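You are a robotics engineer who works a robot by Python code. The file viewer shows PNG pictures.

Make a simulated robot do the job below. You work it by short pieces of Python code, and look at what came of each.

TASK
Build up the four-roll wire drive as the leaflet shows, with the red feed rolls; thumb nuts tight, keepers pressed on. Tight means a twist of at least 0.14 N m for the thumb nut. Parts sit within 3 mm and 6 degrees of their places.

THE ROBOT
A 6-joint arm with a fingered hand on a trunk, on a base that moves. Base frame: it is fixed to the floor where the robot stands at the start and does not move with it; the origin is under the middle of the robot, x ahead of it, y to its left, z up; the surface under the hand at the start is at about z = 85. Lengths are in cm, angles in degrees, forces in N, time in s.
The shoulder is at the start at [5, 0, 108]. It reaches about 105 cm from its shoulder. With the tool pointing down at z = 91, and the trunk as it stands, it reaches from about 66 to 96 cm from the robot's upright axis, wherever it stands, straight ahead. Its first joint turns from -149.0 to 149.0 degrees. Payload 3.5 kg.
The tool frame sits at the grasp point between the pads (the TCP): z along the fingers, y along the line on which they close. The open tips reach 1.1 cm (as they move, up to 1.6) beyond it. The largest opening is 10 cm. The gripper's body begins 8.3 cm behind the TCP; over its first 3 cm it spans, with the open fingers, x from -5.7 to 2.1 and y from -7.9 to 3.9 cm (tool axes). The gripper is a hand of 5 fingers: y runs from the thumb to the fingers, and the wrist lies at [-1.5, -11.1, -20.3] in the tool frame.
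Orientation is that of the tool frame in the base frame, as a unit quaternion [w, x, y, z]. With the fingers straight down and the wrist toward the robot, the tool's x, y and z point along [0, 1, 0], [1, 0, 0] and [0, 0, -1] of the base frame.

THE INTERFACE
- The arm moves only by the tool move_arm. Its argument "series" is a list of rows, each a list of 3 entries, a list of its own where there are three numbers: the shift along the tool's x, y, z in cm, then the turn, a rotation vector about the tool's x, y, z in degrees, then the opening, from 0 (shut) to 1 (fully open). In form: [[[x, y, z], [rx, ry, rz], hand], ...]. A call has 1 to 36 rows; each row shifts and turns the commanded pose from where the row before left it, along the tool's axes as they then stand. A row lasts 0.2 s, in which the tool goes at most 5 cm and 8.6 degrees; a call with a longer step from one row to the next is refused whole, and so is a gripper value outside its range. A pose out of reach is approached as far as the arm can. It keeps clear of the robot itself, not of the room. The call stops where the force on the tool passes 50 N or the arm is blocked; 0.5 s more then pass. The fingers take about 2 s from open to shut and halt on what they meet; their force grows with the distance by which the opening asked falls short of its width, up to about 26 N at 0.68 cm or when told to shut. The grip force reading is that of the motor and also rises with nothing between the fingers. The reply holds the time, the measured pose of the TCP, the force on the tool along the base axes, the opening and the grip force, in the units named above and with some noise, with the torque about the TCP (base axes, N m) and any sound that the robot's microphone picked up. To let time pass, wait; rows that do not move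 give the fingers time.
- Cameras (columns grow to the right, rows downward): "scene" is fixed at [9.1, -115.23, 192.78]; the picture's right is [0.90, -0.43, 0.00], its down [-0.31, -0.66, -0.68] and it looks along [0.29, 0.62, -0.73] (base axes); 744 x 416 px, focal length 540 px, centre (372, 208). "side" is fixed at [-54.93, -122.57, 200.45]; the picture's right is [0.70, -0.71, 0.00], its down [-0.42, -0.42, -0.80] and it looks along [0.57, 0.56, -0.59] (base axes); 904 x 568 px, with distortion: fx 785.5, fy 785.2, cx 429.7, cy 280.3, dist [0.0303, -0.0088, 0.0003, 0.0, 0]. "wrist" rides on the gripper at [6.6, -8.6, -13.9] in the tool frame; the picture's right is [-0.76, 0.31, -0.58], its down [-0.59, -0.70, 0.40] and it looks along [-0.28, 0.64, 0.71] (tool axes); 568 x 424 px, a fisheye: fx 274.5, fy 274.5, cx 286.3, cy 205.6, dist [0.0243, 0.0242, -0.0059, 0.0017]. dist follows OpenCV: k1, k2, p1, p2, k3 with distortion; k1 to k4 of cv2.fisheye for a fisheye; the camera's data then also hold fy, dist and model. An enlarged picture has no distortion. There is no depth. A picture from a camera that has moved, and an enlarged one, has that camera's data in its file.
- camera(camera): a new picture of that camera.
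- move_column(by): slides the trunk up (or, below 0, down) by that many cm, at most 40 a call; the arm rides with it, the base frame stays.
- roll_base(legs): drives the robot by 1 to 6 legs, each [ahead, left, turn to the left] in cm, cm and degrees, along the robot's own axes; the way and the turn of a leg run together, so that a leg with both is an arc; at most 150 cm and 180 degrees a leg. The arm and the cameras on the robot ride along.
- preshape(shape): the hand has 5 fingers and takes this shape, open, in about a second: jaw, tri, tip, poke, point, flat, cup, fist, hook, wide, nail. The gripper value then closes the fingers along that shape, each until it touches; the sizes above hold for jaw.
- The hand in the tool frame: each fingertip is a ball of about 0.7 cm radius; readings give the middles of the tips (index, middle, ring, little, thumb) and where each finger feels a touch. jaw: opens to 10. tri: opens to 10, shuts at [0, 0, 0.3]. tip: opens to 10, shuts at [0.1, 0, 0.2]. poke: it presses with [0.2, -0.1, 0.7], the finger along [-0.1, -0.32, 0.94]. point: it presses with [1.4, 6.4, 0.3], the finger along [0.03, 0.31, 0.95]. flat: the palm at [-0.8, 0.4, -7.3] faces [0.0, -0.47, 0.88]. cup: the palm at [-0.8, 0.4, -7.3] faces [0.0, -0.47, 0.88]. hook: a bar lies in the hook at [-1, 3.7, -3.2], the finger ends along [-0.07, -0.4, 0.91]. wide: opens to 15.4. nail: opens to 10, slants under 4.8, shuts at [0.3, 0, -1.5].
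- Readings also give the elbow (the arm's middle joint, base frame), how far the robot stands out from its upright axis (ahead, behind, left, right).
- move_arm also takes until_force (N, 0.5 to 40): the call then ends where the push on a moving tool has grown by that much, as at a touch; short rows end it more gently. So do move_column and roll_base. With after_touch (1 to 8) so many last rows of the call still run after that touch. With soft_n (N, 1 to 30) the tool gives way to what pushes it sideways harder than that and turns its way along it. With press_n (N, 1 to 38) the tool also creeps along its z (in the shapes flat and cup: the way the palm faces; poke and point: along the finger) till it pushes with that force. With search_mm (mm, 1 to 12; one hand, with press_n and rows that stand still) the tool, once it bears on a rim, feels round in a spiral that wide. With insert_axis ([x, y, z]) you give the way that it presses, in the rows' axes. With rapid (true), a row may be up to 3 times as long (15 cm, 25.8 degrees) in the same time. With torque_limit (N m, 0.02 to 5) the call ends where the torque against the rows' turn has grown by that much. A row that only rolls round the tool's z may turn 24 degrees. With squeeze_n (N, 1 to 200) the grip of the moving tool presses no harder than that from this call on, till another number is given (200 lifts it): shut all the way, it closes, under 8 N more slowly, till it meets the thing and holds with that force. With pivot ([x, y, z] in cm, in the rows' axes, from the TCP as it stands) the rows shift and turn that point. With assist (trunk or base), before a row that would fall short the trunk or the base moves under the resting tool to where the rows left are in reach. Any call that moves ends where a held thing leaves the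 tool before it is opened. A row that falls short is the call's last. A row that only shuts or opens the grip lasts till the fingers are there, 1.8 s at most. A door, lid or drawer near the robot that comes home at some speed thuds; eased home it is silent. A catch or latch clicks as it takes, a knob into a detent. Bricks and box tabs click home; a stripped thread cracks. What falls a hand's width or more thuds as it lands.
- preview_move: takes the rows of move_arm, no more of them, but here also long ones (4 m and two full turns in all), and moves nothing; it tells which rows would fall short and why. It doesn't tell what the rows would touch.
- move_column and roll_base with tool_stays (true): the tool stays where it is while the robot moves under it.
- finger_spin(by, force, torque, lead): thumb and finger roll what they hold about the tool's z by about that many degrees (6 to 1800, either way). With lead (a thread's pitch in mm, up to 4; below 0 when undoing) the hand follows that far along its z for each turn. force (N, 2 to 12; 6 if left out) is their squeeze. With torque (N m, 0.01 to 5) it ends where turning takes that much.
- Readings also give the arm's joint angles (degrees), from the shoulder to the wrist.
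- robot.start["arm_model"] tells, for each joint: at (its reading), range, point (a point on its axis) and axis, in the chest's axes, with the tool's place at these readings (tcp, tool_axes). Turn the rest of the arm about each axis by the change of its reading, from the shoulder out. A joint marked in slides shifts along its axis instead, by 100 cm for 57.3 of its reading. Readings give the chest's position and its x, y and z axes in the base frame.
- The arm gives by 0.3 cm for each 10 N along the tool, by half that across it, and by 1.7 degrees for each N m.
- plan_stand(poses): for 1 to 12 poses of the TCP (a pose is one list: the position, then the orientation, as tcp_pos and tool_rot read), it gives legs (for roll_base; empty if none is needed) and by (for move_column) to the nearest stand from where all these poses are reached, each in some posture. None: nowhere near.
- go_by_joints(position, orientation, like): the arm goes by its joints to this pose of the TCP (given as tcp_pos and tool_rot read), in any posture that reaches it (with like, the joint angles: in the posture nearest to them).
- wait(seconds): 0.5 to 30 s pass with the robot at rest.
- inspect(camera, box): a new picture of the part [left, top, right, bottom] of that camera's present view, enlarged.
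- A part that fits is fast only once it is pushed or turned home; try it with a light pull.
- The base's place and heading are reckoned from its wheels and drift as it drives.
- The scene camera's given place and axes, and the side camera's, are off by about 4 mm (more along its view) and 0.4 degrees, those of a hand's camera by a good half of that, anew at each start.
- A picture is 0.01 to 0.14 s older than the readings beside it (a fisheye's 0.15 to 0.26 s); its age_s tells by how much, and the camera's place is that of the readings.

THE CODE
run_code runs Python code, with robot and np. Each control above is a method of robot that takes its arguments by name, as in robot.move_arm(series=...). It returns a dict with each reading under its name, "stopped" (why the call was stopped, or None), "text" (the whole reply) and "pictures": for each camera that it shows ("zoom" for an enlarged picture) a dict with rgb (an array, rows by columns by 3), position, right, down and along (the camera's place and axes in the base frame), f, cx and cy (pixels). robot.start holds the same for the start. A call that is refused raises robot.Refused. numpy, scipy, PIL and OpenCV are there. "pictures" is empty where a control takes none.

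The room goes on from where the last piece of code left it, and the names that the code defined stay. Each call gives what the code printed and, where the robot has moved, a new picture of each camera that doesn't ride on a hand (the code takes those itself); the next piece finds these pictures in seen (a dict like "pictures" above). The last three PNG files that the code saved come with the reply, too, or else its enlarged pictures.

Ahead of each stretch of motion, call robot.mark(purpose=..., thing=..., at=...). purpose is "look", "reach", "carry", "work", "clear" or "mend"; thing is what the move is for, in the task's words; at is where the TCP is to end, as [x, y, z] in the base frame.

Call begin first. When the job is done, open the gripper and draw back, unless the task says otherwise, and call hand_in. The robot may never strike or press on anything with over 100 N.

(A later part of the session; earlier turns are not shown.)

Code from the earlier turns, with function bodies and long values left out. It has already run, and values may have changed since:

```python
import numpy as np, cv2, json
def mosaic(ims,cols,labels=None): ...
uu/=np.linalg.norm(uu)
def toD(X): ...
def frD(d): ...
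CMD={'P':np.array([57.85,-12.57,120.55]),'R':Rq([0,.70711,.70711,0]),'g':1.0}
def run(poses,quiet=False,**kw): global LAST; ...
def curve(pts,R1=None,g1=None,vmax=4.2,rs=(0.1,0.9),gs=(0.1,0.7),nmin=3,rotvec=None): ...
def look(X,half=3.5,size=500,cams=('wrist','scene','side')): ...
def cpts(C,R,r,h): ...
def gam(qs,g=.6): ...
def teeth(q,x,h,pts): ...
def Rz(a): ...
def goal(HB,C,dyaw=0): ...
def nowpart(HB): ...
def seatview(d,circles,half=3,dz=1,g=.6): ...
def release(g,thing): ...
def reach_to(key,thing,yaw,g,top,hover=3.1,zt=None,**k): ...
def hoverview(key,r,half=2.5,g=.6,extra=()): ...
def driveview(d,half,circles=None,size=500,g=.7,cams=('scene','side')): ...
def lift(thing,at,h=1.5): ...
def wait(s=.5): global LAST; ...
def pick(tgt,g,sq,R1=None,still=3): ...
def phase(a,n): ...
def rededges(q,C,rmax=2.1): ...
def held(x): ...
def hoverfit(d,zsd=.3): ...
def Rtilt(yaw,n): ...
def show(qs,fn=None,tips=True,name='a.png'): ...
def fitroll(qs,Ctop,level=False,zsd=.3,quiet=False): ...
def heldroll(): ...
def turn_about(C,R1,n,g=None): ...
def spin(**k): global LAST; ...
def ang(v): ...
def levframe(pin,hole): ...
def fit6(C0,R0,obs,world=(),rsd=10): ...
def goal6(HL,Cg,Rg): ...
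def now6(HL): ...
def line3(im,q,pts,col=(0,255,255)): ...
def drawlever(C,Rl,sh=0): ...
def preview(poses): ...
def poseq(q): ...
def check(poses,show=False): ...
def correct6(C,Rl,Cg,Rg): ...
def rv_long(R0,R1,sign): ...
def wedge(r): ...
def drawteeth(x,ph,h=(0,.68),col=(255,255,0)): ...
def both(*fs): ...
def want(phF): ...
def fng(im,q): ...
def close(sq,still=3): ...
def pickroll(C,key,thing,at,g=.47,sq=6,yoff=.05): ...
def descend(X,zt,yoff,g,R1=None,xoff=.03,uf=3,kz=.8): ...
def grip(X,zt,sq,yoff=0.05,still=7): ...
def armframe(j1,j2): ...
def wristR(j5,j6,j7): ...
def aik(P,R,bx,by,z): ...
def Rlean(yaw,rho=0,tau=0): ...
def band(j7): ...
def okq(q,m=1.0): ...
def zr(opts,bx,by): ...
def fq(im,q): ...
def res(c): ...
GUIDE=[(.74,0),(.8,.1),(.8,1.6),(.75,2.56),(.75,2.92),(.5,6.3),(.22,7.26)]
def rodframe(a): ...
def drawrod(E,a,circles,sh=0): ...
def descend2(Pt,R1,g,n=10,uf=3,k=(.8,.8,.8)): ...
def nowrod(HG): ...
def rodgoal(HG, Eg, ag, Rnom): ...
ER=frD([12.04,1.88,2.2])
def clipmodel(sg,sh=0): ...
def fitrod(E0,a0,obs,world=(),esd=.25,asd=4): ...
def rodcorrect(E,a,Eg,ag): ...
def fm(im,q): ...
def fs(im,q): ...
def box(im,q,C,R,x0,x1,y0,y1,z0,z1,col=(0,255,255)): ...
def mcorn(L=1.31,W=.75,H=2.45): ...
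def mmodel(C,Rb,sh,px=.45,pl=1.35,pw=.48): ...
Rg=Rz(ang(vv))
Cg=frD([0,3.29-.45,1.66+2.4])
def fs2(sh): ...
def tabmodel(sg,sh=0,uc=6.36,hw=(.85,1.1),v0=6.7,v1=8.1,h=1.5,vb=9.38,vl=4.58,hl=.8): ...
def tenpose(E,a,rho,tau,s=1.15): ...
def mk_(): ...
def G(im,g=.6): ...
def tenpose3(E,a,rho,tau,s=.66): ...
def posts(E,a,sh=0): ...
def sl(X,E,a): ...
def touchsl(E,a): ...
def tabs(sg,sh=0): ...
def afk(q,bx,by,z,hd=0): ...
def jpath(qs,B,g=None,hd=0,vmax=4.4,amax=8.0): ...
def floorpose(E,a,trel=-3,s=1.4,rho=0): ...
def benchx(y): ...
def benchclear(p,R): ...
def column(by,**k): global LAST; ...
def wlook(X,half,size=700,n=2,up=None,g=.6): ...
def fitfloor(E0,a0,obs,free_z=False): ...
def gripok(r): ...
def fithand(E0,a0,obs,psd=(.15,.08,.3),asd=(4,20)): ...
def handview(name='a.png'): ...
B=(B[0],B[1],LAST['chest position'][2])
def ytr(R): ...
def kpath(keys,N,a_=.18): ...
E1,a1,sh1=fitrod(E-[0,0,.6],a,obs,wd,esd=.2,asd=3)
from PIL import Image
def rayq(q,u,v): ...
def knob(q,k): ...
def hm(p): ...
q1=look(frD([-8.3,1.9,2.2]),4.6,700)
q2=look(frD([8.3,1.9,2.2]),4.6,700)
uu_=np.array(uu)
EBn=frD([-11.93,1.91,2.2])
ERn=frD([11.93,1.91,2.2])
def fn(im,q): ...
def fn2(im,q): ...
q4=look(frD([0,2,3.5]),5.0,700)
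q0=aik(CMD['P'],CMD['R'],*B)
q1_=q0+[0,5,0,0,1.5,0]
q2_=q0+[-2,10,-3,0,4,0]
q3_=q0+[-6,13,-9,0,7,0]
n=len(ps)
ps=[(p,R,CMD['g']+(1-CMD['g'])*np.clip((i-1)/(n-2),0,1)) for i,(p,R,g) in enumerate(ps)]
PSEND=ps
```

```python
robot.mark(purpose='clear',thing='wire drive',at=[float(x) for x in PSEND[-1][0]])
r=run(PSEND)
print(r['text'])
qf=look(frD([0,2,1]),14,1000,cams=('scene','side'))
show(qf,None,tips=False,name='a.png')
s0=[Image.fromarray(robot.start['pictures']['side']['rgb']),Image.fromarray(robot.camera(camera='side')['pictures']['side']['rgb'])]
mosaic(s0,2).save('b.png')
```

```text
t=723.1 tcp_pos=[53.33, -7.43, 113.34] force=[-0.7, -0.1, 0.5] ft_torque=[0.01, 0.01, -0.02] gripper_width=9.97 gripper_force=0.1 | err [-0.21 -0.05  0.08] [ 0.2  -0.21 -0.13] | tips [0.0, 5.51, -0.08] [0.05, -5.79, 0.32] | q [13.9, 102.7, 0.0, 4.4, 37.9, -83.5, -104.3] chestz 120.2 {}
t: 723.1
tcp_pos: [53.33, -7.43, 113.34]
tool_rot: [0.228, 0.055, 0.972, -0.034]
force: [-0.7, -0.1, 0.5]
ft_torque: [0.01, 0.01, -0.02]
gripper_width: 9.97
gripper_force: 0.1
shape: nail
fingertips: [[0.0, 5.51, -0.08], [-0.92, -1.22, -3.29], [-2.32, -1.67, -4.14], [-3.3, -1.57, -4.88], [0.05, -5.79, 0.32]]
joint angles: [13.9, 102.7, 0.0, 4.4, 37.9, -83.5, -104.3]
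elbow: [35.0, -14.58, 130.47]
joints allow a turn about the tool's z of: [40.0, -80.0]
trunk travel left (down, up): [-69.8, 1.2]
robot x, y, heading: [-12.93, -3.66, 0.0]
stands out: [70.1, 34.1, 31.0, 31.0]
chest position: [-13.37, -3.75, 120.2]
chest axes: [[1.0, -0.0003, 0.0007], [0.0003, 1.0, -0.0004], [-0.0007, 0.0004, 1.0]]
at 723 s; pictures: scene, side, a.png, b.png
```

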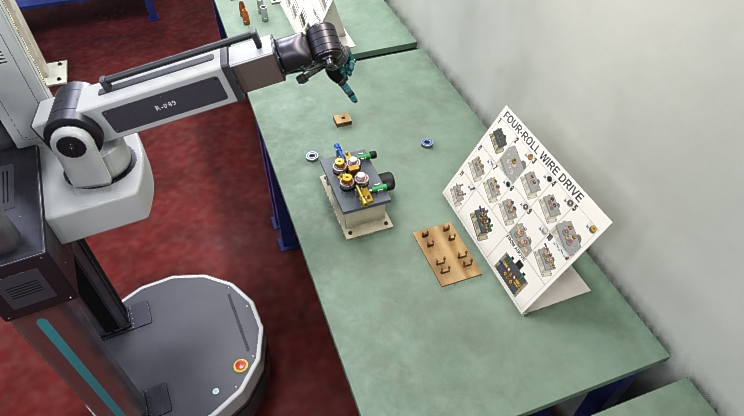

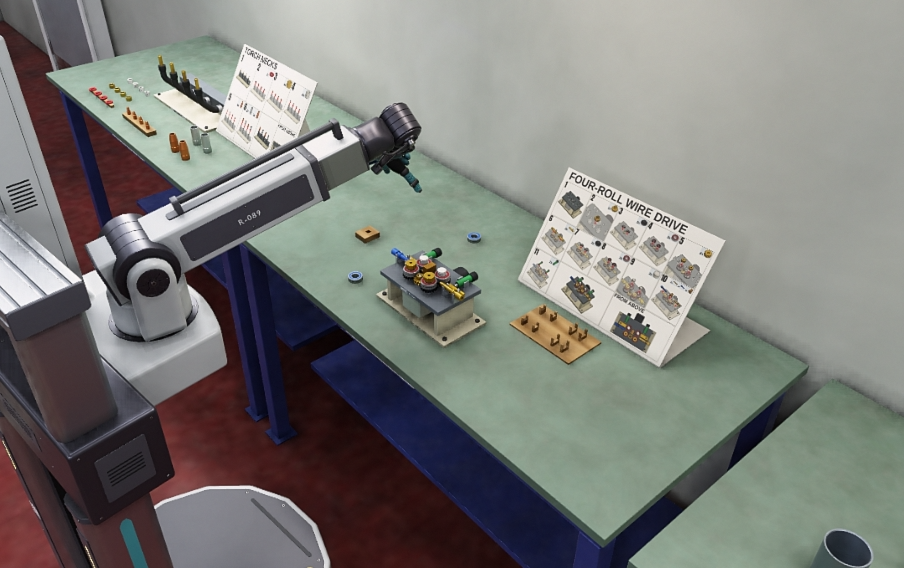

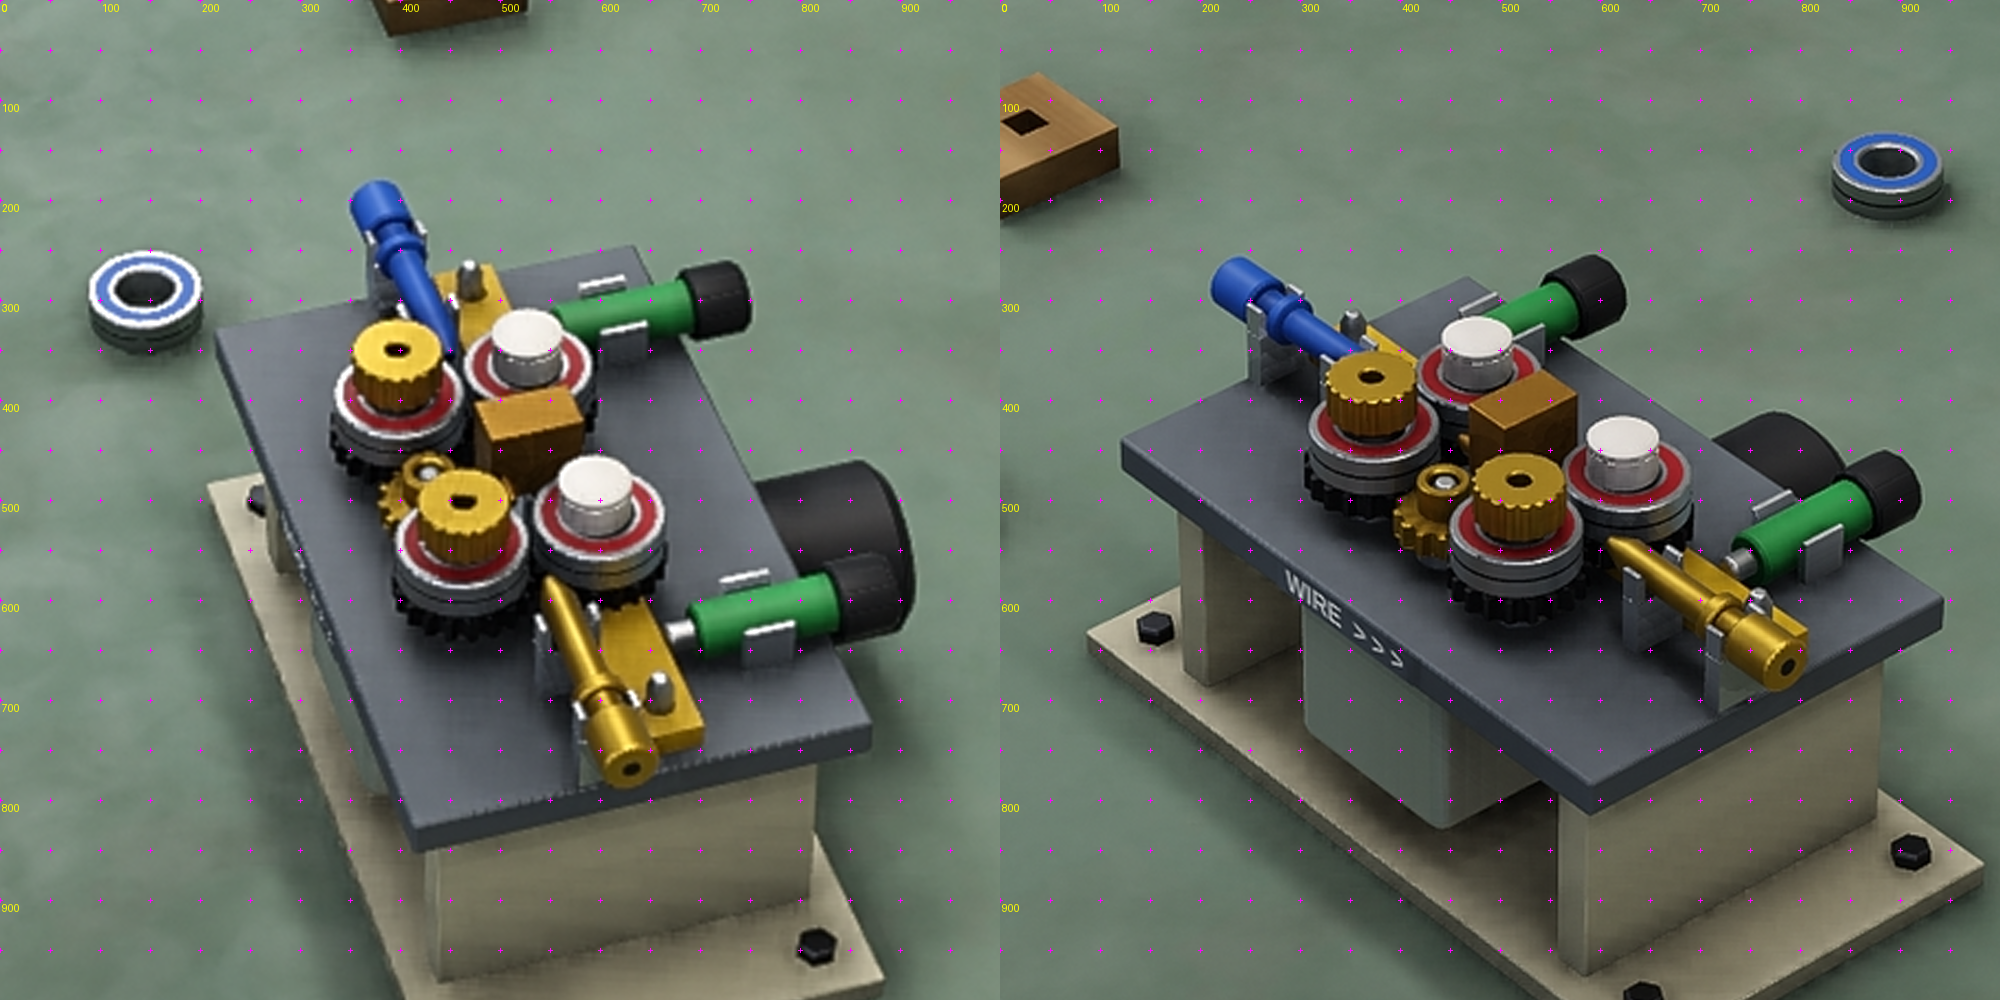

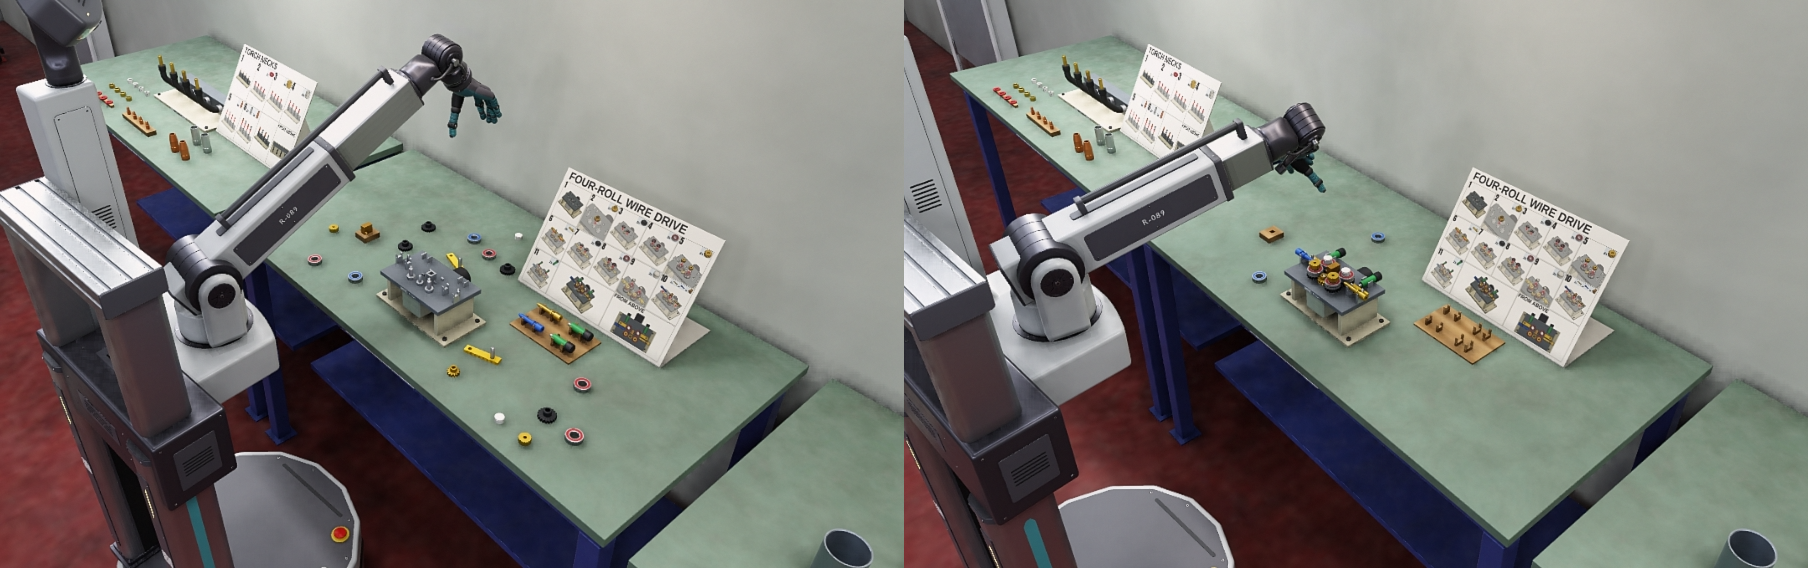

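Request:
hand_in()

```text
Handed in.
```

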